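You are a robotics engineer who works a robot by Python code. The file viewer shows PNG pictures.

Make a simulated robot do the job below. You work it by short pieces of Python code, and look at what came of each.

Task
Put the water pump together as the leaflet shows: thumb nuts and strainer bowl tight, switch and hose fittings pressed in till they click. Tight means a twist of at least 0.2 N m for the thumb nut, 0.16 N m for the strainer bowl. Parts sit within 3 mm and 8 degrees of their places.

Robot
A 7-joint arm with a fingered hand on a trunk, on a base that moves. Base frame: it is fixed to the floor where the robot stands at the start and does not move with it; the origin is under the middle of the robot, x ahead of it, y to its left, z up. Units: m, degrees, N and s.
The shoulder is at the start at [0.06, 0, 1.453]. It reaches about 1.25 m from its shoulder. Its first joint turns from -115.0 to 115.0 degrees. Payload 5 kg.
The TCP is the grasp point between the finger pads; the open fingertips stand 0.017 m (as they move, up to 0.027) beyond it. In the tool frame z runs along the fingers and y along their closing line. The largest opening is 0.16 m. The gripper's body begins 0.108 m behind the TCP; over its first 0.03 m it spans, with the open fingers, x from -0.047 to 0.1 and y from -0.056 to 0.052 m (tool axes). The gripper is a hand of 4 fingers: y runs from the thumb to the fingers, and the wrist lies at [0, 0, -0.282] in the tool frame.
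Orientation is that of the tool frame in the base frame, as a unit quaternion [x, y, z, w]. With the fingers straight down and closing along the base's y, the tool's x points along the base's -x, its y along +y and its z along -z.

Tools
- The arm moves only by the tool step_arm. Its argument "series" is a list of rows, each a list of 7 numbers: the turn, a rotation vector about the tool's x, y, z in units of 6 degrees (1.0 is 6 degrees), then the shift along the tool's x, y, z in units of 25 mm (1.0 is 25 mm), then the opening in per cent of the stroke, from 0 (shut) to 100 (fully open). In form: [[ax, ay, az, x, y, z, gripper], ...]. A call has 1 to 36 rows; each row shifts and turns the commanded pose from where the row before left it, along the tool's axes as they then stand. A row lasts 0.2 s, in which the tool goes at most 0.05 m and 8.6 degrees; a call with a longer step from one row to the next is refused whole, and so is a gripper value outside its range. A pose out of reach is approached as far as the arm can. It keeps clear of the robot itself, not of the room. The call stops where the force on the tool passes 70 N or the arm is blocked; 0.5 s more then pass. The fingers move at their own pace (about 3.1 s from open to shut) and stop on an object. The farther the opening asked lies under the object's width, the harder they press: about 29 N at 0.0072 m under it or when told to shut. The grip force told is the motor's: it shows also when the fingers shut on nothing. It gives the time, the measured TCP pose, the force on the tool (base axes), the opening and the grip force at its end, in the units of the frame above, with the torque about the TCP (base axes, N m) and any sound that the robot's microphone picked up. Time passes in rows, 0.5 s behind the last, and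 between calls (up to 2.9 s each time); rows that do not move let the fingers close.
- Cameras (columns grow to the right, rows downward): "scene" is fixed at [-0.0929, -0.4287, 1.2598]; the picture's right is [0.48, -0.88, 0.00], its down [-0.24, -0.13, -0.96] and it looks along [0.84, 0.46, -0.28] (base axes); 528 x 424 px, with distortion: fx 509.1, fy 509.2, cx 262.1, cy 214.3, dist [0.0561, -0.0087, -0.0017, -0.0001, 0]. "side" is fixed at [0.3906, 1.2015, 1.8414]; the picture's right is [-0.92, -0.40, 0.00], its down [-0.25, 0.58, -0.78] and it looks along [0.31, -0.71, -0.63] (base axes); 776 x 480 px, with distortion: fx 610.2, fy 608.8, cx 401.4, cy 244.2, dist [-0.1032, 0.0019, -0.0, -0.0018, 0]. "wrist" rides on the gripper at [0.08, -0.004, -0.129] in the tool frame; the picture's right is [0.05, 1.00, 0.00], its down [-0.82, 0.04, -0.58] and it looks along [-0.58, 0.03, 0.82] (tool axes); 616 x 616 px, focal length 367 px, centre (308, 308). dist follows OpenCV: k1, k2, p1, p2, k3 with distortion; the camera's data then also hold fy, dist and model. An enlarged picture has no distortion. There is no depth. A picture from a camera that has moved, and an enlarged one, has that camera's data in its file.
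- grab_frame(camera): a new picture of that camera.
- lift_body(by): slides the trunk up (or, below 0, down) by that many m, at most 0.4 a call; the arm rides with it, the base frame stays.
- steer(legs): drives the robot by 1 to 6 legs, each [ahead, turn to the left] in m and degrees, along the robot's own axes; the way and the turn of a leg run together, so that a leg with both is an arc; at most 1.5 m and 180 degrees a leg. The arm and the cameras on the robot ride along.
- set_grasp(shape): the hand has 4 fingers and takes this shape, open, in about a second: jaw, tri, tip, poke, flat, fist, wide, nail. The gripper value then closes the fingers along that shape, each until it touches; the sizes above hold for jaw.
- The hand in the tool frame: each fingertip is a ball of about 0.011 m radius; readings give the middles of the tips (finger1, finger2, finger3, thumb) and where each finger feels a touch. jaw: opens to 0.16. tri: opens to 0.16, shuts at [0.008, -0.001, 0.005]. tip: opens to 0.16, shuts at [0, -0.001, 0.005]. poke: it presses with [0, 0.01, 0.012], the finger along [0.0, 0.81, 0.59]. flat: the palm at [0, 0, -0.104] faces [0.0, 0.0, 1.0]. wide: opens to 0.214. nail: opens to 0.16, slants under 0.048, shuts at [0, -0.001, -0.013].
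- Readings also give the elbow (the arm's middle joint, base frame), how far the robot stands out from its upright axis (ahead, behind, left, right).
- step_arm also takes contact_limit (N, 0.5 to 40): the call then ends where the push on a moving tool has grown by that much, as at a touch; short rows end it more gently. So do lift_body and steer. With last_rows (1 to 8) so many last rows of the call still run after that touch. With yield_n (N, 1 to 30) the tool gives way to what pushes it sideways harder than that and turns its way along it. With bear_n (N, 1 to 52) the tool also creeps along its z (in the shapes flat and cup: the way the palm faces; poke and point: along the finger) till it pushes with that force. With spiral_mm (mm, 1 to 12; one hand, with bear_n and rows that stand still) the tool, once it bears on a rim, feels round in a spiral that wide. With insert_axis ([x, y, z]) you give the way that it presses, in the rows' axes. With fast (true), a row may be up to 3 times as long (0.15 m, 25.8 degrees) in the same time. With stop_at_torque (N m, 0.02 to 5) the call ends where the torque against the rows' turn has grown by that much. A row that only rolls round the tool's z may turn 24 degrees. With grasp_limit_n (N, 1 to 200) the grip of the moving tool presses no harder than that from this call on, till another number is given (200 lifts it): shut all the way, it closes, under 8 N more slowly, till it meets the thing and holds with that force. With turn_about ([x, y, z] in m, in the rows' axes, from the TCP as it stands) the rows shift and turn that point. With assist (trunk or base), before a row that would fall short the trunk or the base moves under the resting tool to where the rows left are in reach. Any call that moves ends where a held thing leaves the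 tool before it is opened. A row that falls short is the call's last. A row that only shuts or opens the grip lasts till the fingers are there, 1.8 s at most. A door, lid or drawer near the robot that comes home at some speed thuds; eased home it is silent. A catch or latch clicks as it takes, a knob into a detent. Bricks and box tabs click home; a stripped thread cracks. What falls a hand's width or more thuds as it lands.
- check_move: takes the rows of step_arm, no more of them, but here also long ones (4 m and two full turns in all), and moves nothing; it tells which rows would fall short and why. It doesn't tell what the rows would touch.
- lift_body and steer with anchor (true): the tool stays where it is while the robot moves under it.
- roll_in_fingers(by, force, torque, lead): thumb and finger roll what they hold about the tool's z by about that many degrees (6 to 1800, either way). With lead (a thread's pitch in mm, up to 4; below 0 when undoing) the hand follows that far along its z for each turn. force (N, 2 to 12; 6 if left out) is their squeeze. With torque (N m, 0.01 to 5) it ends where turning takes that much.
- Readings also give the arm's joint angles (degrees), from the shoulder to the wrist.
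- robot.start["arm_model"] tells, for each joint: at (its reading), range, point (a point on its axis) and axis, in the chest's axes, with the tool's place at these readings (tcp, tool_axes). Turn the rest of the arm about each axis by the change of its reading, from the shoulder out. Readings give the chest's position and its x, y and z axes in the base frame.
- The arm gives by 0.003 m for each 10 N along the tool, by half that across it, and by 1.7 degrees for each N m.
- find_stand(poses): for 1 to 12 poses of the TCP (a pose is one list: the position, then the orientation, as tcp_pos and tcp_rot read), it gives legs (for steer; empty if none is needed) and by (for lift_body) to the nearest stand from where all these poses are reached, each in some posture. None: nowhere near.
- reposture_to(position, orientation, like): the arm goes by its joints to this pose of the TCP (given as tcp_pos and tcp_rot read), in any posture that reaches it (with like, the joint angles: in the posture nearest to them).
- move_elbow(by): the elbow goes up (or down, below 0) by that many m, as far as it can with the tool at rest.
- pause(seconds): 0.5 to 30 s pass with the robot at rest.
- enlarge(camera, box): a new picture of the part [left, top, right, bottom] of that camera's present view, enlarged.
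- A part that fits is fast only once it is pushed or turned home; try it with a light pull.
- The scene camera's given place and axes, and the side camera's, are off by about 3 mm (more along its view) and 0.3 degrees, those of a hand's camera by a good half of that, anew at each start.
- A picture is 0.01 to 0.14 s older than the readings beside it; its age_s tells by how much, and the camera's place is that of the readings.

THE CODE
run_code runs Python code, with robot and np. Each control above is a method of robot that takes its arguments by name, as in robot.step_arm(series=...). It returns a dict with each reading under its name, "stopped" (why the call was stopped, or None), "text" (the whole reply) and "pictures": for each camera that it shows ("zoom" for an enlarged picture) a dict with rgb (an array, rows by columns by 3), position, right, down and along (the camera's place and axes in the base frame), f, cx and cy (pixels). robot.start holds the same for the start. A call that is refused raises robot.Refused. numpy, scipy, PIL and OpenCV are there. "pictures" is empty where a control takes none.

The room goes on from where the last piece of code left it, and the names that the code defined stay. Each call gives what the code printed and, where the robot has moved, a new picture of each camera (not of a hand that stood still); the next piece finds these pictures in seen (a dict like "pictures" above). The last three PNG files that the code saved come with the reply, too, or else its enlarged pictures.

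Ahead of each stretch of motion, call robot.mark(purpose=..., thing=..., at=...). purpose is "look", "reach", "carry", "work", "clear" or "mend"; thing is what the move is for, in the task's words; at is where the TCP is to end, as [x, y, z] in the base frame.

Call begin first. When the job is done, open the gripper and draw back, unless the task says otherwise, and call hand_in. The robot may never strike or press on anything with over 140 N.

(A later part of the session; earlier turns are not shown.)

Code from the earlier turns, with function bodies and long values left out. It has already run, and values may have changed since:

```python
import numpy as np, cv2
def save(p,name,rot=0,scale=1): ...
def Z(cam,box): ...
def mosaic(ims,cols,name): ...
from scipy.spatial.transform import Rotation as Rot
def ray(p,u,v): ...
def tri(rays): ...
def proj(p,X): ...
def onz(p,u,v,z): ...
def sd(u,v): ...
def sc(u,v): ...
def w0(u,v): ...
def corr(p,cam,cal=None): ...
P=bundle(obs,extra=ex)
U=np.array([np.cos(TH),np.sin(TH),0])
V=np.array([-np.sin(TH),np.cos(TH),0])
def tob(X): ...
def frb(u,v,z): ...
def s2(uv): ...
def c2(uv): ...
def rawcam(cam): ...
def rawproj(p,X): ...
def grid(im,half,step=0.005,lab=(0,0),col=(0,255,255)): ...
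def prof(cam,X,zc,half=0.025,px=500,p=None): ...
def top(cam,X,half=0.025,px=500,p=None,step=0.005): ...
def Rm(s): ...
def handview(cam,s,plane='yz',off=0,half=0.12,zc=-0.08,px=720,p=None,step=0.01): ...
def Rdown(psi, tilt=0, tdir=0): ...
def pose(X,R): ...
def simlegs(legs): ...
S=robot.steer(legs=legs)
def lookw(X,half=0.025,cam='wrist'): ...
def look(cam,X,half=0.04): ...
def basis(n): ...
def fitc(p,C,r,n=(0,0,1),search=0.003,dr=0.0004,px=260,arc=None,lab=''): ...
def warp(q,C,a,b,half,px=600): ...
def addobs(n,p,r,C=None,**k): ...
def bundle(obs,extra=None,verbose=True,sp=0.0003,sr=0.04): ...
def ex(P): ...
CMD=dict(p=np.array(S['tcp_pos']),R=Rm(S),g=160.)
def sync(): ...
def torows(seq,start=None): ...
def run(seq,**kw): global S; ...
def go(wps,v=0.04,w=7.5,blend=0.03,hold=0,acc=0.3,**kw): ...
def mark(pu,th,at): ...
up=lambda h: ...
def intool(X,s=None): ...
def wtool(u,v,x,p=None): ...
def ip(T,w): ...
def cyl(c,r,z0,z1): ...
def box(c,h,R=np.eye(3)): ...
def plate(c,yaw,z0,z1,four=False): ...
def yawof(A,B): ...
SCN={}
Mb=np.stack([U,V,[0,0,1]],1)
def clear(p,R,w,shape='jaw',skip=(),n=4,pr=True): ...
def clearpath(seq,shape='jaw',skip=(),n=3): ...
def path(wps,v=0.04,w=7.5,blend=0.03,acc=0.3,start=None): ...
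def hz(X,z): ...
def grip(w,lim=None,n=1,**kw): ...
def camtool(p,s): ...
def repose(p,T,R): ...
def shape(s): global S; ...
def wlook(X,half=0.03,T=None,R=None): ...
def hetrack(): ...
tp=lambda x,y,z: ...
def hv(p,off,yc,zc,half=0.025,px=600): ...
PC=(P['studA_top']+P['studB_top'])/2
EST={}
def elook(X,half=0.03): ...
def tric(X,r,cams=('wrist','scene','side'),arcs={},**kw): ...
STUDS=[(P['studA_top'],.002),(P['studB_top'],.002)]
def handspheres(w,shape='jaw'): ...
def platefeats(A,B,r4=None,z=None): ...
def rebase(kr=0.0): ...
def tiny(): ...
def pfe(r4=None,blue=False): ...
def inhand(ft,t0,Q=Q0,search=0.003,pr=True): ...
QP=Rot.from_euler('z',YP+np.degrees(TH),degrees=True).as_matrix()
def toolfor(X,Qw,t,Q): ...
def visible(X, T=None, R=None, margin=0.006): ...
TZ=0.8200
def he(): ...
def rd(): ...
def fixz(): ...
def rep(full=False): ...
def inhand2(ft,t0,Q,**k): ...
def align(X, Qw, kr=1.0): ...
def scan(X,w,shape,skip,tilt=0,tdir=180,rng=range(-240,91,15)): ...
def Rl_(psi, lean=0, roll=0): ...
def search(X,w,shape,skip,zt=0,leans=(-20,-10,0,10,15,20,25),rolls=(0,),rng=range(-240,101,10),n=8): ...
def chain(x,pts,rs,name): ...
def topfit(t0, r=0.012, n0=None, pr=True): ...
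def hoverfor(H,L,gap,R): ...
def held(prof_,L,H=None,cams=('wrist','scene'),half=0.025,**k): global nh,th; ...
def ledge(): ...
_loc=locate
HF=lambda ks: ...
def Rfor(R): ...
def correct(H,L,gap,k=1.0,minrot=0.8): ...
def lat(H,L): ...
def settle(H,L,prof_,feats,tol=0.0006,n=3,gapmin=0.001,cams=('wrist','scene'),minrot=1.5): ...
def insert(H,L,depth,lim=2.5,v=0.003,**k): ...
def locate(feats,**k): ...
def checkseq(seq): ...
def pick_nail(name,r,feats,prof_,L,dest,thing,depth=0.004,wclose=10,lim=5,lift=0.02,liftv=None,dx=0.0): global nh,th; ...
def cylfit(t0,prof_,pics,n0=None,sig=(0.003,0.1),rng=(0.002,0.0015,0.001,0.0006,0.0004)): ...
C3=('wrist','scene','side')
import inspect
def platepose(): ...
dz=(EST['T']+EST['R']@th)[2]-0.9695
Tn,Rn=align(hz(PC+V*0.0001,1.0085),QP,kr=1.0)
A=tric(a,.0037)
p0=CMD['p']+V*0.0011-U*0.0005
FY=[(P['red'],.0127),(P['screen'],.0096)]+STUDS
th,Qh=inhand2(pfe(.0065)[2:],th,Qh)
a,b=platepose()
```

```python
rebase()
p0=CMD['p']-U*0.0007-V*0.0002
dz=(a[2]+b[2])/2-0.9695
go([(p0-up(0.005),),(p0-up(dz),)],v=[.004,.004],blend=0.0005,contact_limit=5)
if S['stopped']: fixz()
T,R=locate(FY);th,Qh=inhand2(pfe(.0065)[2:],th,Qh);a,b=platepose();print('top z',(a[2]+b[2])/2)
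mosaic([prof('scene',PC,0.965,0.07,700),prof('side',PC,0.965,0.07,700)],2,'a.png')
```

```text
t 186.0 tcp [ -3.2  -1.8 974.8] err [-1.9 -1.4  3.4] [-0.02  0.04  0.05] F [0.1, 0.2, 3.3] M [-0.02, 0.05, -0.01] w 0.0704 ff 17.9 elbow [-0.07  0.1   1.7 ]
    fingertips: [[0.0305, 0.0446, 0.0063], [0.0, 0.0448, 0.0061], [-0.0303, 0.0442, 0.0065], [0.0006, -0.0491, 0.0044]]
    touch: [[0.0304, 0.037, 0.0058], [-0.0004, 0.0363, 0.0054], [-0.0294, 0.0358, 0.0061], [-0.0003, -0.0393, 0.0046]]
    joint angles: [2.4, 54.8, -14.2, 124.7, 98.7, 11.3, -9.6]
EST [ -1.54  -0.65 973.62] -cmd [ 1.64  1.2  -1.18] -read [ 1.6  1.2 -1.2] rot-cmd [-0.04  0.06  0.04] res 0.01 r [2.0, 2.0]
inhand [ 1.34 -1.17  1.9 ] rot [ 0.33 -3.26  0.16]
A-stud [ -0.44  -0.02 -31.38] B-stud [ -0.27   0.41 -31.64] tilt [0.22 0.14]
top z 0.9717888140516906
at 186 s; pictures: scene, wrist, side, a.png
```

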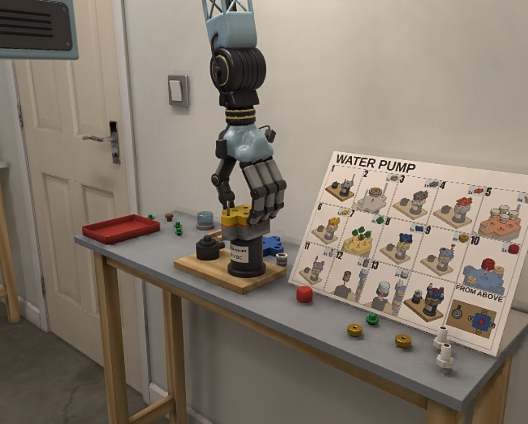

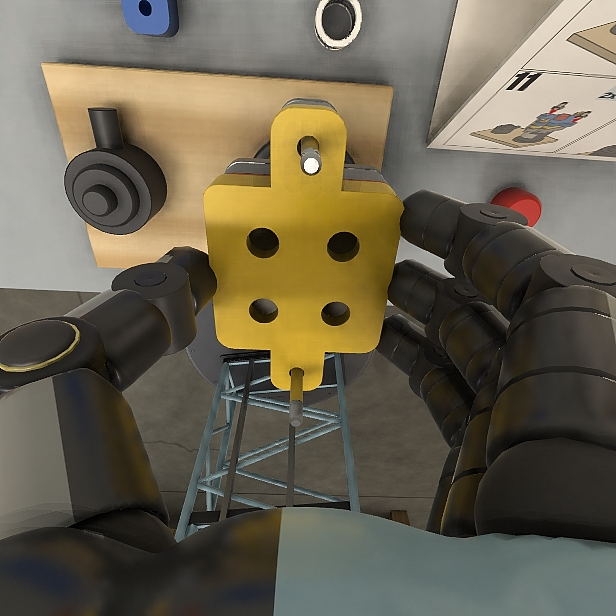

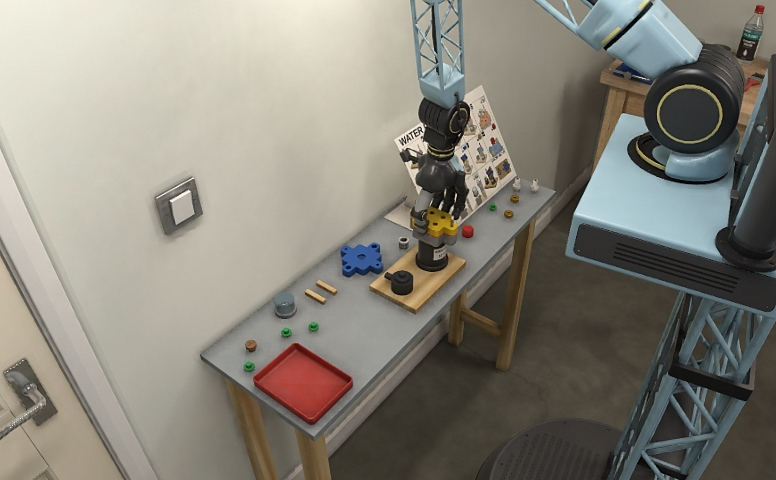

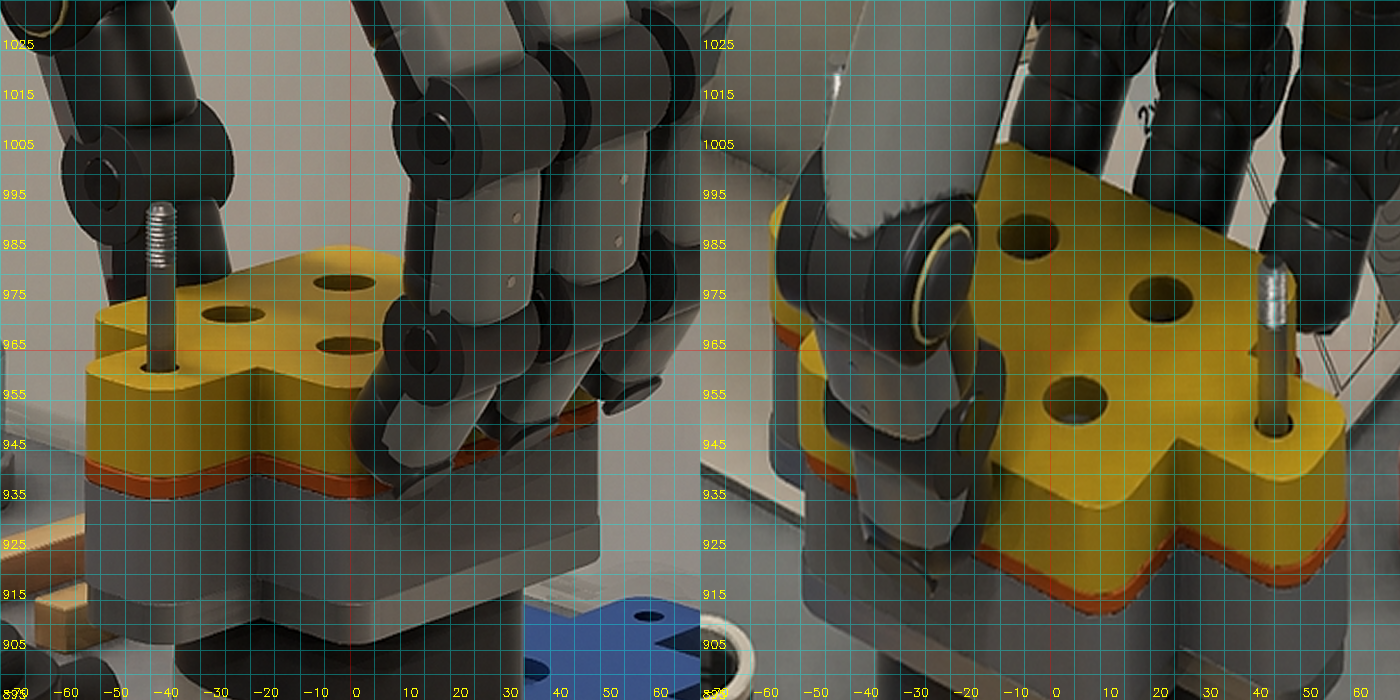

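```python
rebase()
mark('clear','yellow plate',CMD['p']+up(0.06))
grip(90,200,n=1)
T,R=locate(STUDS)
th,Qh=inhand2(pfe(.0065)[2:],th,Qh);a,b=platepose()
C=T+R@th;Qw=R@Qh;ZY=C[2];print(ZY)
VH={(i,j):hz(C+Qw[:,0]*i*.016+Qw[:,1]*j*.016,ZY) for i in(-1,1) for j in(-1,1)}
for k,x in VH.items(): print(k,np.round(tob(x)*1000,2))
for k in ('p11','pm1','p1m','pmm'): SCN.pop(k,None)
SCN['stack']=plate((0,0),0,0.925,ZY)
for g in ('g1','g2','g3','g4'):
    print(g);search(P[g]-up(0.004),22,'nail',skip=(g,'table'),leans=(-10,0,8),rolls=(0,),n=6)
tiny()
```

```text
t 187.4 tcp [ -3.7  -2.3 971.4] err [-2.2 -1.6 -2.2] [-0.02  0.04 -0.07] F [0.3, 0.7, 0.0] M [-0.03, 0.02, 0.01] w 0.0896 ff 0.1 elbow [-0.07  0.1   1.7 ]
    mean force: [-0.05, 0.03, 1.69]
    fingertips: [[0.03, 0.0554, 0.0062], [0.0001, 0.0549, 0.0062], [-0.0301, 0.0552, 0.0065], [0.0002, -0.0589, 0.0045]]
    joint angles: [2.2, 55.1, -14.4, 124.6, 99.5, 11.5, -10.2]
EST [ -1.42  -0.56 971.34] -cmd [ 2.27  1.72 -0.06] -read [ 2.3  1.7 -0.1] rot-cmd [-0.04  0.07  0.01] res 0.02 r [2.0, 2.0]
inhand [ 1.41 -1.16 -0.45] rot [ 0.38 -3.2   0.09]
A-stud [ -0.37   0.05 -31.35] B-stud [ -0.2    0.55 -31.52] tilt [0.17 0.09]
0.9718604924322526
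(-1, -1) [-15.93 -15.49 971.86]
(-1, 1) [-16.15  16.51 971.86]
(1, -1) [ 16.06 -15.28 971.86]
(1, 1) [ 15.85  16.72 971.86]
g1
   (30, 8, 0, [(12.2, 'leaflet', 'th_1'), (14.2, 'red', 'f3_2')])
   (30, 0, 0, [(10.2, 'leaflet', 'th_1'), (11.3, 'red', 'f3_2')])
   (30, -10, 0, [(7.4, 'leaflet', 'th_1'), (8.9, 'red', 'f3_2')])
   (40, 8, 0, [(6.0, 'leaflet', 'th_1'), (18.7, 'leafbase', 'th_2')])
   (40, 0, 0, [(4.2, 'leaflet', 'th_1'), (18.3, 'leafbase', 'th_2')])
   (-210, -10, 0, [(4.7, 'nut2', 'sq2'), (9.1, 'fit1', 'sq2')])
g2
   (-240, 8, 0, [(10.5, 'g3', 'th_1'), (12.6, 'bowl', 'th_1')])
   (-240, 0, 0, [(8.7, 'g3', 'th_1'), (17.3, 'bowl', 'th_1')])
   (-190, -10, 0, [(8.9, 'blocks', 'sq2'), (9.5, 'tray', 'th_1')])
   (-190, 0, 0, [(7.3, 'blocks', 'sq2'), (9.8, 'g3', 'th_1')])
   (-190, 8, 0, [(6.6, 'blocks', 'sq2'), (7.8, 'g3', 'th_1')])
   (-30, 0, 0, [(5.8, 'g3', 'f2_1'), (12.0, 'brown', 'f1_2')])
g3
   (-240, -10, 0, [(13.3, 'g2', 'f2_1'), (18.8, 'tray', 'sq1')])
   (-240, 0, 0, [(11.1, 'g2', 'f2_1'), (23.4, 'tray', 'f2_2')])
   (-240, 8, 0, [(9.2, 'g2', 'f2_1'), (25.5, 'tray', 'f2_2')])
   (-230, -10, 0, [(8.3, 'g2', 'f2_1'), (21.2, 'brown', 'th_1')])
   (-230, 0, 0, [(7.1, 'g2', 'f2_1'), (24.0, 'brown', 'th_1')])
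   (-210, 0, 0, [(5.5, 'g2', 'f2_1'), (9.2, 'blocks', 'sq2')])
g4
   (-10, 0, 0, [(13.6, 'tray', 'sq2'), (22.4, 'brown', 'th_2')])
   (-20, 0, 0, [(10.1, 'tray', 'th_1'), (27.2, 'brown', 'th_2')])
   (-10, 8, 0, [(10.9, 'tray', 'sq2'), (24.4, 'brown', 'th_2')])
   (-20, 8, 0, [(7.7, 'tray', 'th_1'), (29.1, 'brown', 'th_2')])
   (-30, -10, 0, [(4.8, 'lightsw', 'wrist'), (6.0, 'tray', 'th_1')])
   (-30, 0, 0, [(3.7, 'tray', 'th_1'), (23.2, 'wall', 'f3_2')])
at 187 s; pictures: scene, wrist, side, z.png
```

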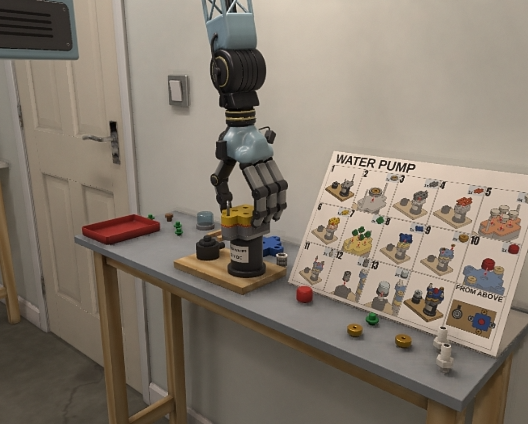

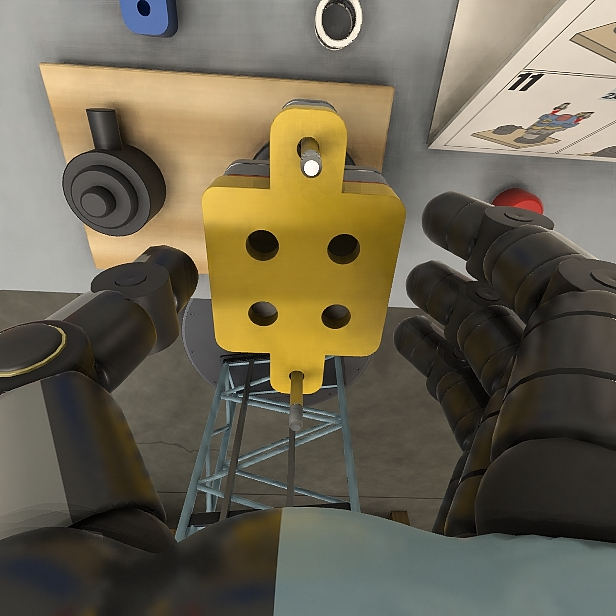

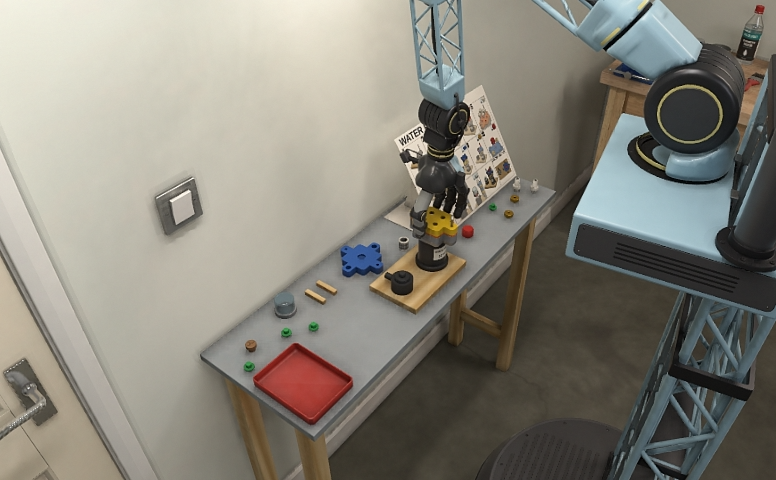

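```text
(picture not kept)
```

```python
rebase()
def valve_sdf(c,zb):
    f1,f2=cyl(c,.006,zb,zb+.019),cyl(c,.0115,zb+.007,zb+.010)
    return lambda X:np.minimum(f1(X),f2(X))
for g in ('g1','g2','g3','g4'): SCN[g]=valve_sdf(tob(P[g]),TZ)
rg=range(-220,-149,5)
print('g2');search(P['g2']-up(0.004),22,'nail',skip=('g2','table'),leans=(4,8),rolls=(0,-2),rng=rg,n=4)
print('g3');search(P['g3']-up(0.004),22,'nail',skip=('g2','g3','table'),leans=(0,4,8),rolls=(0,-2),rng=rg,n=4)
print('g4');search(P['g4']-up(0.004),22,'nail',skip=('g2','g3','g4','table'),leans=(0,4,8),rolls=(0,-2),rng=rg,n=4)
print('g1');search(P['g1']-up(0.004),22,'nail',skip=('g1','table'),leans=(-12,-8,0,8),rolls=(0,-2),rng=range(-240,71,5),n=8)
print(clear(P['g2']-up(0.004),Rl_(-190,8,0),12,'nail',skip=('g2',)))
for k in VH: SCN['v%d%d'%k]=valve_sdf(tob(VH[k]),ZY-0.007)
for k in VH:
    print(k)
    for psi,l in ((-180,8),(-190,8),(-170,8),(0,-8),(0,0),(20,0)):
        print('   ',psi,l,clear(VH[k]+up(0.008+0.002),Rl_(psi,l,0),12,'nail',skip=('v%d%d'%k,),n=3),clear(VH[k]+up(0.008+0.002),Rl_(psi,l,0),20,'nail',skip=('v%d%d'%k,),n=1))
for k in VH: del SCN['v%d%d'%k]
ims=[prof('scene',P['g1'],0.83,0.018),prof('scene',P['g2'],0.83,0.018),prof('side',P['g2'],0.83,0.018)];mosaic(ims,3,'a.png')
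```

```text
g2
   (-195, 4, 0, [(10.0, 'g3', 'th_1'), (15.9, 'blocks', 'sq2')])
   (-195, 8, 0, [(9.0, 'g3', 'th_1'), (15.1, 'blocks', 'sq2')])
   (-195, 4, -2, [(8.8, 'g3', 'th_1'), (15.7, 'tray', 'th_1')])
   (-200, 4, 0, [(7.6, 'g3', 'th_1'), (20.4, 'tray', 'th_1')])
g3
   (-220, 4, 0, [(19.2, 'brown', 'th_1'), (21.2, 'wall', 'cam')])
   (-220, 0, 0, [(18.4, 'brown', 'th_1'), (27.2, 'blocks', 'sq2')])
   (-220, 4, -2, [(17.9, 'brown', 'th_1'), (18.1, 'wall', 'cam')])
   (-220, 0, -2, [(17.1, 'brown', 'th_1'), (25.4, 'wall', 'cam')])
g4
   (-170, 0, -2, [(13.4, 'brown', 'f2_2'), (14.0, 'tray', 'sq2')])
   (-170, 0, 0, [(12.4, 'brown', 'f2_1'), (13.6, 'tray', 'sq2')])
   (-170, 4, -2, [(11.8, 'wall', 'cam'), (12.3, 'brown', 'f2_2')])
   (-170, 4, 0, [(11.0, 'wall', 'cam'), (11.3, 'brown', 'f2_1')])
g1
   (30, 8, 0, [(12.2, 'leaflet', 'th_1'), (14.2, 'red', 'f3_2')])
   (30, 0, 0, [(10.2, 'leaflet', 'th_1'), (11.3, 'red', 'f3_2')])
   (30, 8, -2, [(10.9, 'leaflet', 'th_1'), (16.3, 'red', 'f3_2')])
   (30, 0, -2, [(9.1, 'leaflet', 'th_1'), (12.3, 'red', 'f3_2')])
   (35, 8, 0, [(9.0, 'leaflet', 'th_1'), (19.7, 'leafbase', 'th_2')])
   (30, -8, 0, [(8.0, 'leaflet', 'th_1'), (9.4, 'red', 'f3_2')])
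   (35, 0, 0, [(7.1, 'leaflet', 'th_1'), (19.1, 'leafbase', 'th_2')])
   (5, 8, -2, [(8.0, 'red', 'f3_2'), (9.7, 'leaflet', 'sq2')])
[(-0.5, 'table', 'sq2'), (6.6, 'blocks', 'sq2'), (13.4, 'g3', 'th_1'), (16.9, 'tray', 'th_1')]
(-1, -1)
    -180 8 [(0.8, 'v-11', 'th_2'), (11.5, 'stack', 'th_2'), (14.8, 'v11', 'th_2')] [(0.1, 'v-11', 'th_2')]
    -190 8 [(1.5, 'v-11', 'th_2'), (10.3, 'v11', 'th_2'), (11.5, 'stack', 'th_2')] [(0.7, 'v-11', 'th_2')]
    -170 8 [(0.8, 'v-11', 'th_2'), (11.5, 'stack', 'th_2'), (17.3, 'v1-1', 'f2_2')] [(0.0, 'v-11', 'th_2')]
    0 -8 [(1.9, 'v-11', 'f2_2'), (11.5, 'stack', 'th_2'), (16.4, 'v11', 'f2_2')] [(0.8, 'v-11', 'f2_2')]
    0 0 [(1.9, 'v-11', 'f2_2'), (11.6, 'stack', 'th_2'), (18.5, 'v11', 'f2_2')] [(0.9, 'v-11', 'f2_2')]
    20 0 [(3.3, 'v-11', 'f2_2'), (11.6, 'stack', 'th_2'), (14.5, 'studA', 'f2_2')] [(2.4, 'v-11', 'f2_2')]
(-1, 1)
    -180 8 [(1.8, 'v-1-1', 'f2_2'), (11.5, 'stack', 'th_2'), (16.8, 'v1-1', 'f2_2')] [(0.8, 'v-1-1', 'f2_2')]
    -190 8 [(1.9, 'v-1-1', 'f2_2'), (11.5, 'stack', 'th_2'), (16.3, 'v11', 'th_2')] [(0.8, 'v-1-1', 'f2_2')]
    -170 8 [(2.5, 'v-1-1', 'f2_2'), (11.5, 'stack', 'th_2'), (12.4, 'v1-1', 'f2_2')] [(1.4, 'v-1-1', 'f2_2')]
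    0 -8 [(0.8, 'v-1-1', 'th_2'), (11.5, 'stack', 'th_2'), (15.2, 'v1-1', 'th_2')] [(0.0, 'v-1-1', 'th_2')]
    0 0 [(0.9, 'v-1-1', 'th_2'), (11.6, 'stack', 'th_2'), (17.3, 'v1-1', 'th_2')] [(0.1, 'v-1-1', 'th_2')]
    20 0 [(2.2, 'v-1-1', 'th_2'), (8.3, 'v1-1', 'th_2'), (11.6, 'stack', 'th_2')] [(1.5, 'v-1-1', 'th_2')]
(1, -1)
    -180 8 [(0.8, 'v11', 'th_2'), (11.5, 'stack', 'th_2'), (18.7, 'studB', 'th_2')] [(0.1, 'v11', 'th_2')]
    -190 8 [(1.5, 'v11', 'th_2'), (11.5, 'stack', 'th_2'), (15.1, 'studB', 'th_2')] [(0.7, 'v11', 'th_2')]
    -170 8 [(0.8, 'v11', 'th_2'), (11.5, 'stack', 'th_2'), (14.6, 'v-11', 'th_2')] [(0.0, 'v11', 'th_2')]
    0 -8 [(1.9, 'v11', 'f2_2'), (11.5, 'stack', 'th_2'), (20.7, 'v-11', 'f2_2')] [(0.8, 'v11', 'f2_2')]
    0 0 [(1.9, 'v11', 'f2_2'), (11.6, 'stack', 'th_2'), (18.8, 'v-11', 'f2_2')] [(0.9, 'v11', 'f2_2')]
    20 0 [(3.3, 'v11', 'f2_2'), (10.2, 'v-11', 'f2_2'), (11.6, 'stack', 'th_2')] [(2.4, 'v11', 'f2_2')]
(1, 1)
    -180 8 [(1.8, 'v1-1', 'f2_2'), (11.5, 'stack', 'th_2'), (20.4, 'v-1-1', 'f2_2')] [(0.8, 'v1-1', 'f2_2')]
    -190 8 [(1.9, 'v1-1', 'f2_2'), (11.5, 'stack', 'th_2'), (15.9, 'v-1-1', 'f2_2')] [(0.8, 'v1-1', 'f2_2')]
    -170 8 [(2.5, 'v1-1', 'f2_2'), (11.5, 'stack', 'th_2'), (16.8, 'studB', 'f2_2')] [(1.4, 'v1-1', 'f2_2')]
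    0 -8 [(0.8, 'v1-1', 'th_2'), (11.5, 'stack', 'th_2'), (18.8, 'studB', 'th_2')] [(0.0, 'v1-1', 'th_2')]
    0 0 [(0.9, 'v1-1', 'th_2'), (11.6, 'stack', 'th_2'), (16.9, 'v-1-1', 'th_2')] [(0.1, 'v1-1', 'th_2')]
    20 0 [(2.2, 'v1-1', 'th_2'), (11.6, 'stack', 'th_2'), (12.4, 'studB', 'th_2')] [(1.5, 'v1-1', 'th_2')]
at 187 s; pictures: a.png
```

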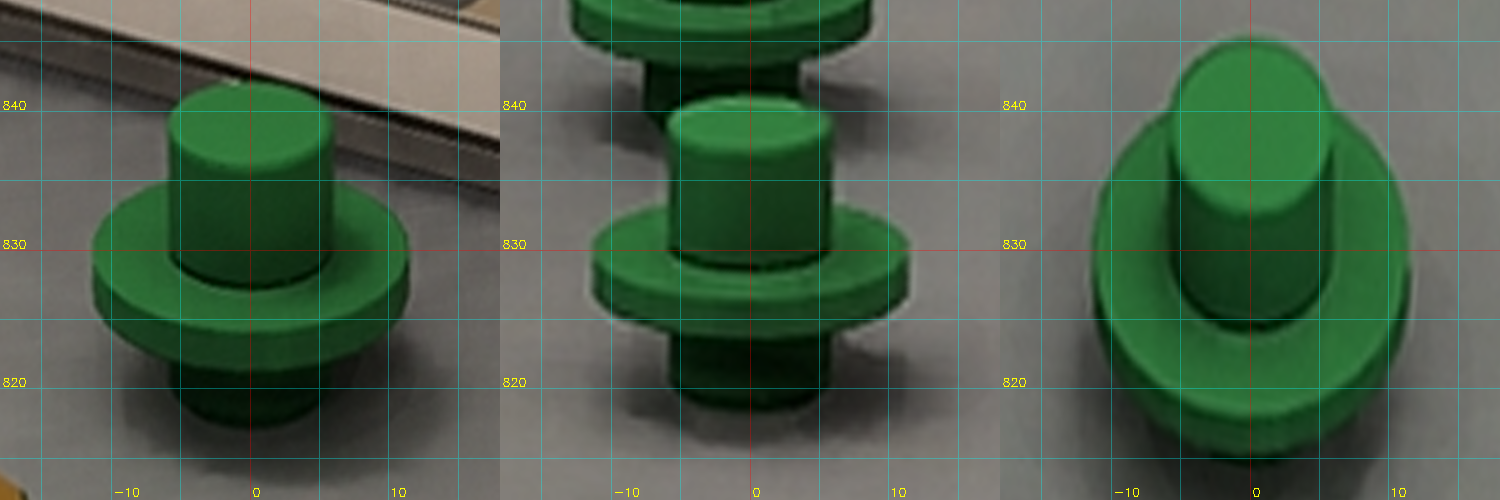

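```python
VAL=[(0.006,0.0002,'all'),(0.0115,0.009,55),(0.0115,0.012,45)]
VALS=VAL+[(0.006,(0.0145,0.018),'sil',('scene',))]
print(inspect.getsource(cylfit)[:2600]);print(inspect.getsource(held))
Rg=Rl_(-195,6,-2);G=P['g2']-up(0.004)+Rg[:,1]*0.001
print(clear(G,Rg,22,'nail',skip=('g2',)),clear(G,Rg,12,'nail',skip=('g2',)))
wps=[(CMD['p']+up(0.065),),(frb(0.03,0.14,1.04),None),(hz(G,0.93),Rg)]
seq=path(wps,v=[.02,.04,.04]);print(len(seq),clearpath(seq,'jaw',n=4),clear(hz(G,0.93),Rg,160,'nail'));checkseq(seq)
```

```text
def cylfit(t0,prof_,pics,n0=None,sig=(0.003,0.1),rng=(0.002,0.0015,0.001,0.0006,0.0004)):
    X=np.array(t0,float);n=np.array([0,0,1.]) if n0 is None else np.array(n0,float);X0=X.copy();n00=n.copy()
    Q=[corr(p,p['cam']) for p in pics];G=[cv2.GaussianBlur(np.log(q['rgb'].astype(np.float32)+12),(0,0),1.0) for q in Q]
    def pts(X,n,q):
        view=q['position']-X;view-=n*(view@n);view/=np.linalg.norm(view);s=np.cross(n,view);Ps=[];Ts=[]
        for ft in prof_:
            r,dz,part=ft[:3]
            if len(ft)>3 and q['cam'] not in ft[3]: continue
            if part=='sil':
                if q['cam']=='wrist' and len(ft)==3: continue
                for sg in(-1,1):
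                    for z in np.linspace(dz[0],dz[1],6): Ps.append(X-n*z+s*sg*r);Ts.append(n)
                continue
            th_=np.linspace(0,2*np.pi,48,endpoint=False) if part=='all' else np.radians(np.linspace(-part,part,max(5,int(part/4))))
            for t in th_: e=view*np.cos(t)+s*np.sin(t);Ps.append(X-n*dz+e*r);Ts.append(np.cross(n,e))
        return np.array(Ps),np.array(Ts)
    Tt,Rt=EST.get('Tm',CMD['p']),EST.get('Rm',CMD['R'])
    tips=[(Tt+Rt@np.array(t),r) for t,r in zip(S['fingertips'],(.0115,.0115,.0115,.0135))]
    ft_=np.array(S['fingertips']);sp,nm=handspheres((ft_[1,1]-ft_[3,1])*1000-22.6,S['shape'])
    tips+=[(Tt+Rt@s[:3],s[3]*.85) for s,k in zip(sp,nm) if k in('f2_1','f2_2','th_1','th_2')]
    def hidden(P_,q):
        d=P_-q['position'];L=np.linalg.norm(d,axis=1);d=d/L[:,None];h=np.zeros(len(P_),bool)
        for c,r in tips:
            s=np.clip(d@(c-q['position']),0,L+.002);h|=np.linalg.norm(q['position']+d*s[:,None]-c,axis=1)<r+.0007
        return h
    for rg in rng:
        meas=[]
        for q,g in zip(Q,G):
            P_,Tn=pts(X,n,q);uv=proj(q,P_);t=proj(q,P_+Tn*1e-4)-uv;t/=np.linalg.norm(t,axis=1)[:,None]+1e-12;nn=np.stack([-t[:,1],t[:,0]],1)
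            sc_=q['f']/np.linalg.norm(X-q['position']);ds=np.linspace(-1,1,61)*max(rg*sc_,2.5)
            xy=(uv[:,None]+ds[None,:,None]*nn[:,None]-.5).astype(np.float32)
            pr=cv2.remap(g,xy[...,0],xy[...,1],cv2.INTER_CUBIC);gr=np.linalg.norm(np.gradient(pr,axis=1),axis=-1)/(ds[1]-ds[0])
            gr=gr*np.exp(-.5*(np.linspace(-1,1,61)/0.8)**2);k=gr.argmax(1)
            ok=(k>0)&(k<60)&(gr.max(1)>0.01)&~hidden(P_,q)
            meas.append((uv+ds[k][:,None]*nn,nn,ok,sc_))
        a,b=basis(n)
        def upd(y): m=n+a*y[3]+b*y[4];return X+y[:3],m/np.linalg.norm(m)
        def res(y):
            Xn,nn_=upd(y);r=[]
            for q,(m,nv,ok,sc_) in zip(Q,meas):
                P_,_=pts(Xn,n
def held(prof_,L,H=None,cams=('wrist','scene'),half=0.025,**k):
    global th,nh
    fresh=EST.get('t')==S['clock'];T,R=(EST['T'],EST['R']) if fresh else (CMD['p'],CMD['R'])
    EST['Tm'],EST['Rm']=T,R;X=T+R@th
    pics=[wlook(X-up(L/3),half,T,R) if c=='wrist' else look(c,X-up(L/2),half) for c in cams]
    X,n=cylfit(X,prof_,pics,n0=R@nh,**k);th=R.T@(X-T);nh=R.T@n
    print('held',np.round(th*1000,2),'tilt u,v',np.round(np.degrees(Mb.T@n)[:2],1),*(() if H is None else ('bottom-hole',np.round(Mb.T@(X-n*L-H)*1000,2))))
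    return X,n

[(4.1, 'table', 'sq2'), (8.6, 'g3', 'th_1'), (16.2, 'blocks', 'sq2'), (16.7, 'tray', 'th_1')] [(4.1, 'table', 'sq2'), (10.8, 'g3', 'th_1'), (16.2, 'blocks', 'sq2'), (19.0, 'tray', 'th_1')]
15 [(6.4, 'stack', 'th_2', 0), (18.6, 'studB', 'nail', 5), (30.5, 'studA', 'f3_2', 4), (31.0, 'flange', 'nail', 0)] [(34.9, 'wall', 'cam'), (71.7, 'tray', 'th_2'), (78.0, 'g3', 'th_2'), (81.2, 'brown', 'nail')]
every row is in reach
at 187 s; pictures: scene, wrist, side
```

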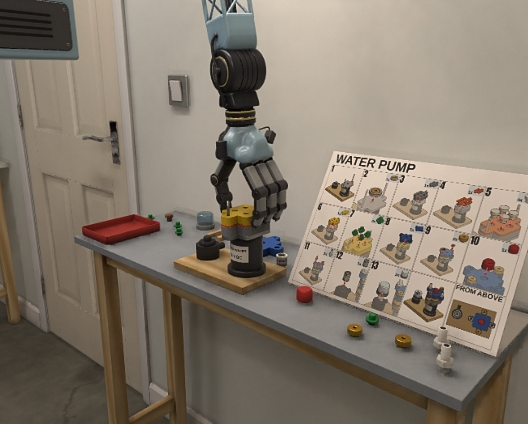

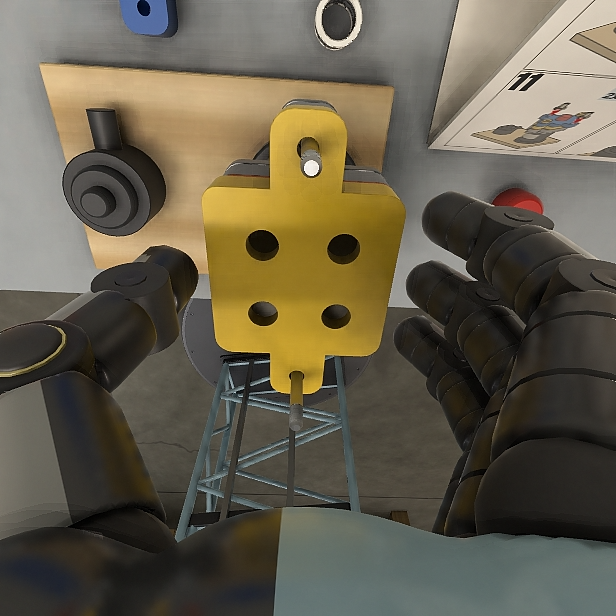

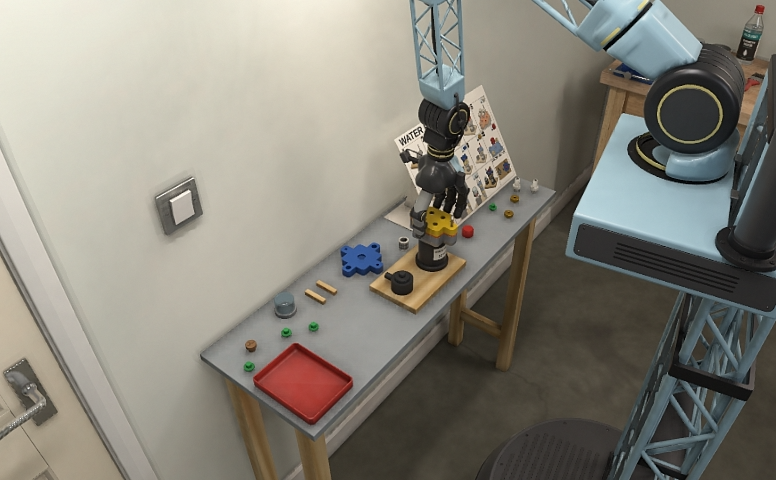

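```python
mark('reach','green valve',G)
run(seq)
shape('nail')
go([(hz(G,0.875),Rg,22),(G+up(0.016),Rg)],v=[.0055,.006],blend=0.002)
VF=[(P[g],.006) for g in ('g2','g3','g4')]
T,R=locate(VF);mosaic(EST['ims'],3,'a.png')
```

```text
t 190.8 tcp [ 83.9 339.9 931. ] err [-3.1 -0.6  1. ] [0.13 0.34 0.09] F [0.5, -0.7, 0.1] M [-0.03, 0.01, 0.01] w 0.0897 ff 0.1 elbow [-0.17  0.4   1.57]
    fingertips: [[0.03, 0.0554, 0.0062], [0.0001, 0.0549, 0.0062], [-0.0301, 0.0552, 0.0065], [0.0002, -0.0589, 0.0045]]
    joint angles: [-39.7, 72.1, -33.5, 92.8, 59.2, 42.5, 88.1]
t 191.7 tcp [ 84.1 339.2 930.9] err [-2.9 -1.4  0.9] [0.25 0.46 0.2 ] F [-0.6, 0.3, 0.6] M [-0.02, -0.03, -0.01] w 0.1595 ff 0.1 elbow [-0.17  0.4   1.57]
    fingertips: [[0.0299, 0.1178, -0.0096], [-0.0001, 0.0893, 0.0072], [-0.0299, 0.1175, -0.0082], [0.0003, -0.0885, 0.0057]]
    joint angles: [-39.6, 72.0, -33.4, 92.9, 59.3, 42.3, 87.8]
t 195.8 tcp [ 84.1 339.9 850.1] err [-3.  -0.7 -1.1] [0.25 0.46 0.2 ] F [-1.3, 0.1, 0.8] M [0.02, 0.0, 0.03] w 0.0222 ff 0.0 elbow [-0.15  0.4   1.51]
    fingertips: [[0.0299, 0.1246, -0.0147], [0.0, 0.0208, -0.0112], [-0.0301, 0.1207, -0.0114], [-0.0004, -0.0241, -0.0141]]
    joint angles: [-37.5, 79.3, -30.6, 87.4, 62.0, 39.5, 87.2]
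EST [ 85.53 339.77 850.6 ] -cmd [ 1.46 -0.09  0.5 ] -read [ 1.5 -0.1  0.5] rot-cmd [0.19 0.37 0.  ] res 0.06 r [5.9, 5.9]
at 196 s; pictures: scene, wrist, side, a.png
```

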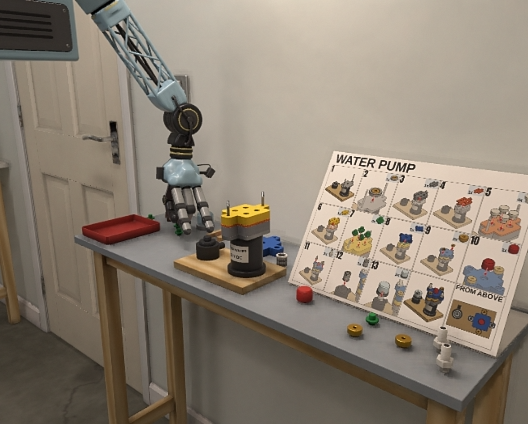

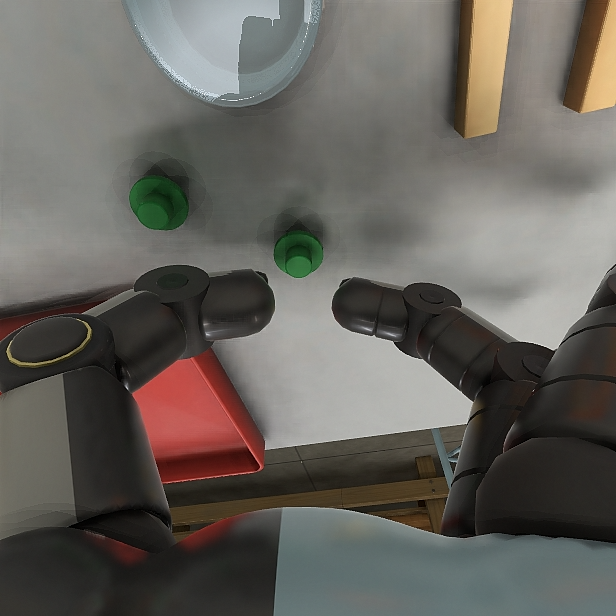

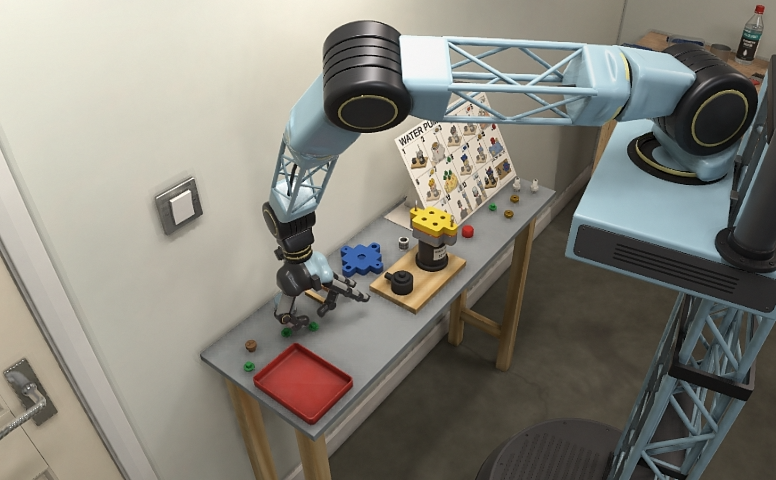

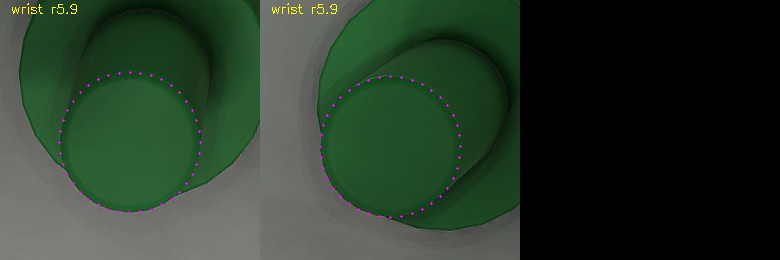

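```python
ok=pick_nail('g2',.006,VF[:2],VAL,0.019,VH[1,-1],'green valve',depth=0.0042,wclose=0,lim=5,lift=0.022)
print(ok);mosaic(EST['cims'],1,'a.png')
```

```text
t 196.9 tcp [ 85.5 339.4 835.5] err [-1.6 -1.2  0.5] [0.25 0.46 0.2 ] F [0.3, 0.1, -0.7] M [-0.04, -0.01, 0.03] w 0.0222 ff 0.1 elbow [-0.14  0.4   1.49]
    fingertips: [[0.0299, 0.1246, -0.0147], [0.0, 0.0208, -0.0112], [-0.0299, 0.1227, -0.013], [-0.0004, -0.0241, -0.0141]]
    joint angles: [-37.0, 80.9, -30.2, 85.8, 62.1, 39.1, 87.5]
EST [ 86.77 340.28 835.41] -cmd [-0.3  -0.25  0.37] -read [ 1.3  0.9 -0.1] rot-cmd [0.19 0.42 0.02] res 0.06 r [5.9, 5.9]
  off [-0.26  0.33 -0.33]
t 198.7 tcp [ 85.1 340.6 836.4] err [-1.7  0.3  1. ] [0.24 0.23 0.2 ] F [-0.6, -0.9, 1.9] M [0.03, -0.03, -0.01] w 0.0022 ff 4.8 elbow [-0.14  0.4   1.49]
    mean force: [0.05, -0.12, 0.58]
    fingertips: [[0.0305, 0.1086, -0.0013], [-0.0007, 0.0107, -0.0114], [-0.03, 0.1092, -0.0019], [0.0003, -0.0163, -0.0131]]
    touch: [-, [0.0008, 0.0034, -0.0023], -, [0.0001, -0.0075, -0.001]]
    joint angles: [-37.0, 80.8, -30.2, 85.9, 62.1, 39.1, 87.4]
t 199.9 tcp [ 85.1 341.4 857.9] err [-1.6  1.1  0.5] [0.24 0.23 0.2 ] F [0.6, -0.2, 0.0] M [0.01, -0.01, 0.0] w 0.0022 ff 5.1 elbow [-0.15  0.4   1.51]
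    fingertips: [[0.03, 0.1053, 0.0003], [-0.0007, 0.0107, -0.0114], [-0.03, 0.1102, -0.0029], [0.0003, -0.0163, -0.0131]]
    touch: [-, [0.0005, 0.004, -0.0021], -, [-0.0002, -0.0076, -0.0014]]
    joint angles: [-37.5, 78.6, -30.6, 87.7, 61.4, 39.5, 87.5]
held [-0.53 -1.96 -3.02] tilt u,v [-0.   2.5]
True
at 200 s; pictures: scene, wrist, side, a.png
```

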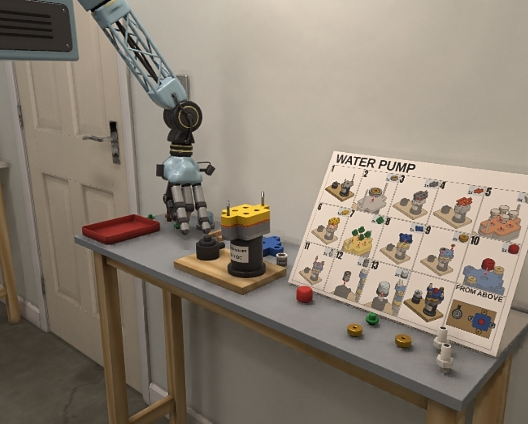

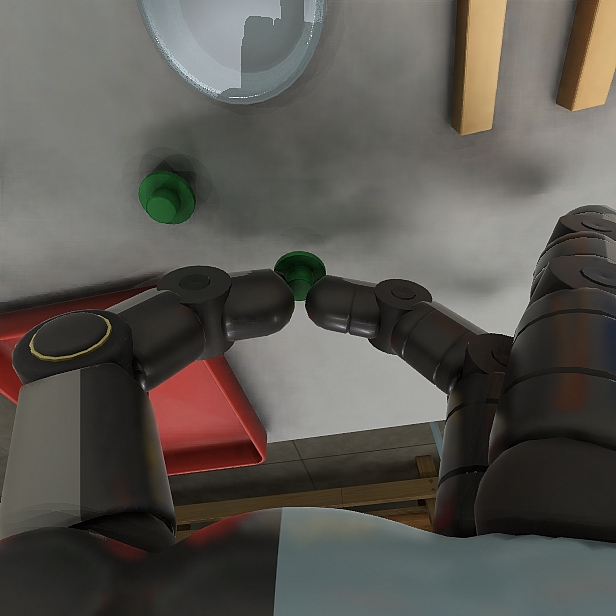

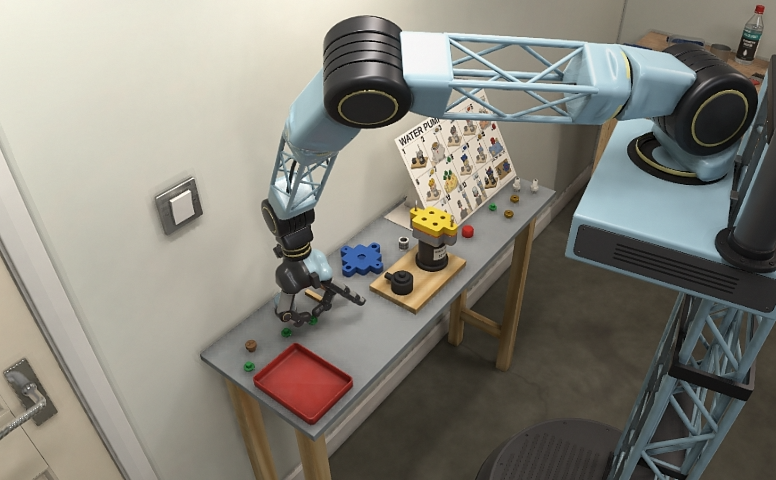

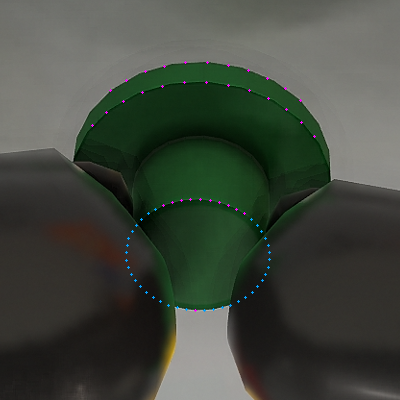

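```python
del SCN['g2']
def rotz(R,deg): return Rot.from_euler('z',deg,degrees=True).as_matrix()@R
def psiof(R): 
    y=Mb.T@R[:,1];return np.degrees(np.arctan2(y[1],y[0]))-90
H=VH[1,-1];L=0.019
Rp=Rfor(rotz(CMD['R'],12));Tn=hoverfor(H,L,0.005,Rp)
wps=[(frb(0.06,0.27,0.97),None),(frb(0.03,0.15,1.035),None),(hz(Tn,1.03),Rp),(Tn,Rp)]
seq=path(wps,v=[.035,.04,.03,.008],blend=0.015);print(len(seq),clearpath(seq,'nail',n=4))
run(seq)
PF=STUDS+[(P['red'],.0127),(P['screen'],.0096)]
def holefeats(skip=()): return [(VH[k],.0065) for k in VH if k not in skip]
T,R=locate(PF+holefeats(skip=((1,-1),(-1,-1))))
X,n=held(VALS,L,H,cams=C3);mosaic(EST['cims'],3,'a.png')
```

```text
20 [(17.9, 'studB', 'th_2', 19), (22.4, 'stack', 'f2_2', 19), (29.5, 'blocks', 'sq2', 0), (29.9, 'table', 'sq2', 0)]
t 204.3 tcp [ 15.6 -17.6 992.9] err [-0.5 -0.4  0.1] [-0.    0.24 -0.1 ] F [0.1, 0.1, -0.2] M [0.03, 0.0, 0.02] w 0.0022 ff 4.7 elbow [-0.07  0.17  1.68]
    fingertips: [[0.03, 0.1053, 0.0003], [-0.0007, 0.0107, -0.0114], [-0.03, 0.1102, -0.0029], [0.0003, -0.0163, -0.0131]]
    touch: [-, [0.0008, 0.0046, -0.0026], -, [0.0011, -0.0072, -0.0017]]
    joint angles: [-9.1, 59.2, -30.7, 116.2, 61.4, 30.9, 34.1]
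EST [ 16.85 -16.95 991.74] -cmd [ 0.7   0.27 -1.04] -read [ 1.2  0.6 -1.2] rot-cmd [-0.01  0.25 -0.31] res 0.04 r [2.0, 12.8, 6.5]
held [ 0.07 -2.07 -3.89] tilt u,v [1.7 0.6] bottom-hole [0.87 0.13 4.76]
at 204 s; pictures: scene, wrist, side, a.png
```

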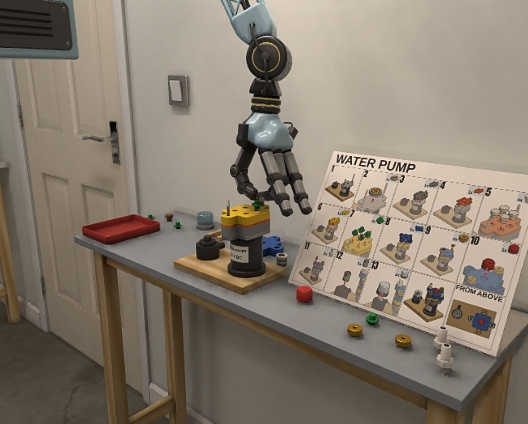

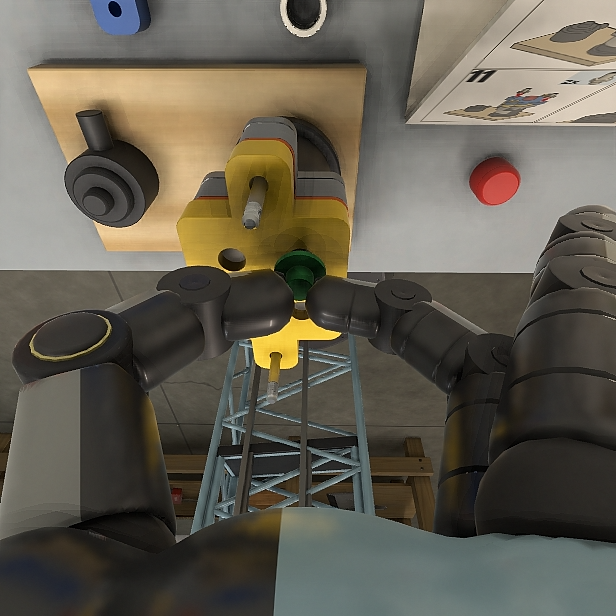

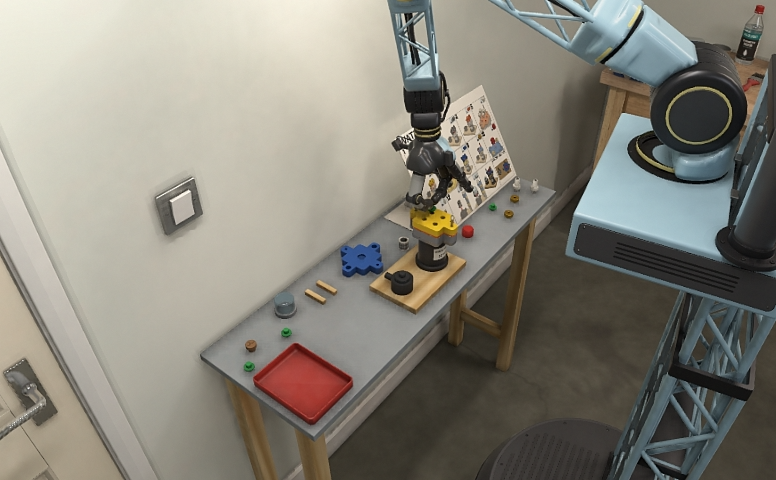

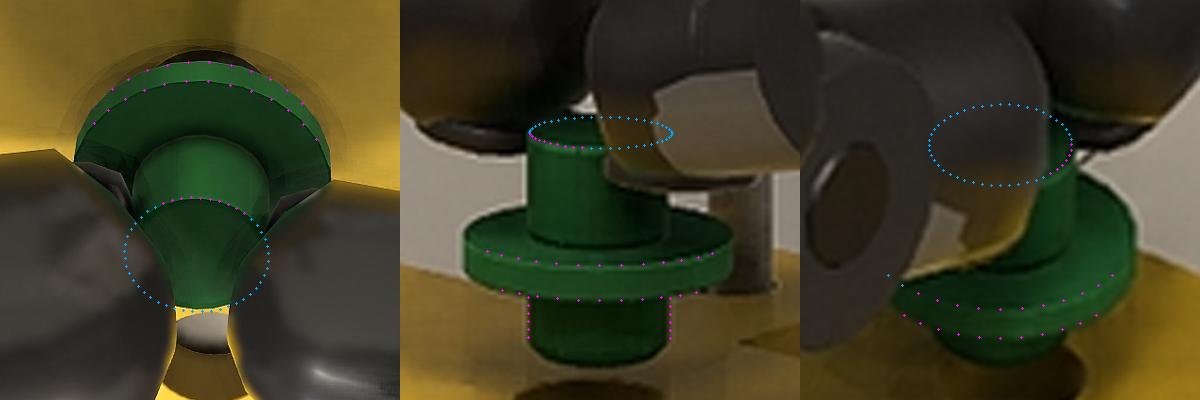

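```python
insert(H,L,0.0058,lim=3)
T,R=locate(PF+holefeats(skip=((1,-1),(-1,-1))))
X,n=held(VAL,L,H,cams=C3);mosaic(EST['cims'],3,'a.png')
e,g=lat(H,L)
if g<-0.003:
    rebase();mark('clear','green valve',CMD['p']+up(0.05));grip(20,200,n=1)
    mosaic([prof('scene',H,0.978,0.018)],1,'b.png')
```

```text
t 205.6 tcp [ 14.2 -17.2 982.5] err [-2.1 -0.2  1.3] [ 0.01  0.13 -0.1 ] F [0.7, -0.9, -0.2] M [0.0, 0.01, -0.01] w 0.0019 ff 4.7 elbow [-0.06  0.17  1.67]
    fingertips: [[0.03, 0.1053, 0.0003], [-0.0007, 0.0107, -0.0114], [-0.03, 0.1102, -0.0029], [0.0003, -0.0163, -0.0131]]
    touch: [-, [0.0007, 0.0044, -0.0026], -, [0.0009, -0.0078, -0.0001]]
    joint angles: [-8.5, 60.0, -29.8, 115.9, 62.2, 30.0, 33.5]
EST [ 16.02 -16.08 981.89] -cmd [-0.22  0.96  0.71] -read [ 1.8  1.1 -0.6] rot-cmd [-0.03  0.17 -0.29] res 0.03 r [2.0, 12.7]
held [ 0.13 -2.09 -3.97] tilt u,v [0.7 2.7] bottom-hole [ 0.44  0.32 -5.  ]
t 206.9 tcp [ 13.9 -17.1 982.4] err [-2.1 -1.   0.5] [ 0.01  0.13 -0.1 ] F [0.2, 0.5, -0.4] M [0.0, 0.02, 0.02] w 0.0198 ff 0.1 elbow [-0.06  0.17  1.67]
    mean force: [0.08, -0.04, -0.03]
    fingertips: [[0.0303, 0.1193, -0.0099], [-0.0002, 0.0207, -0.0115], [-0.0308, 0.1235, -0.0142], [-0.0005, -0.0234, -0.0146]]
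    joint angles: [-8.5, 60.0, -29.8, 116.0, 62.2, 30.0, 33.5]
at 207 s; pictures: scene, wrist, side, a.png, b.png
```

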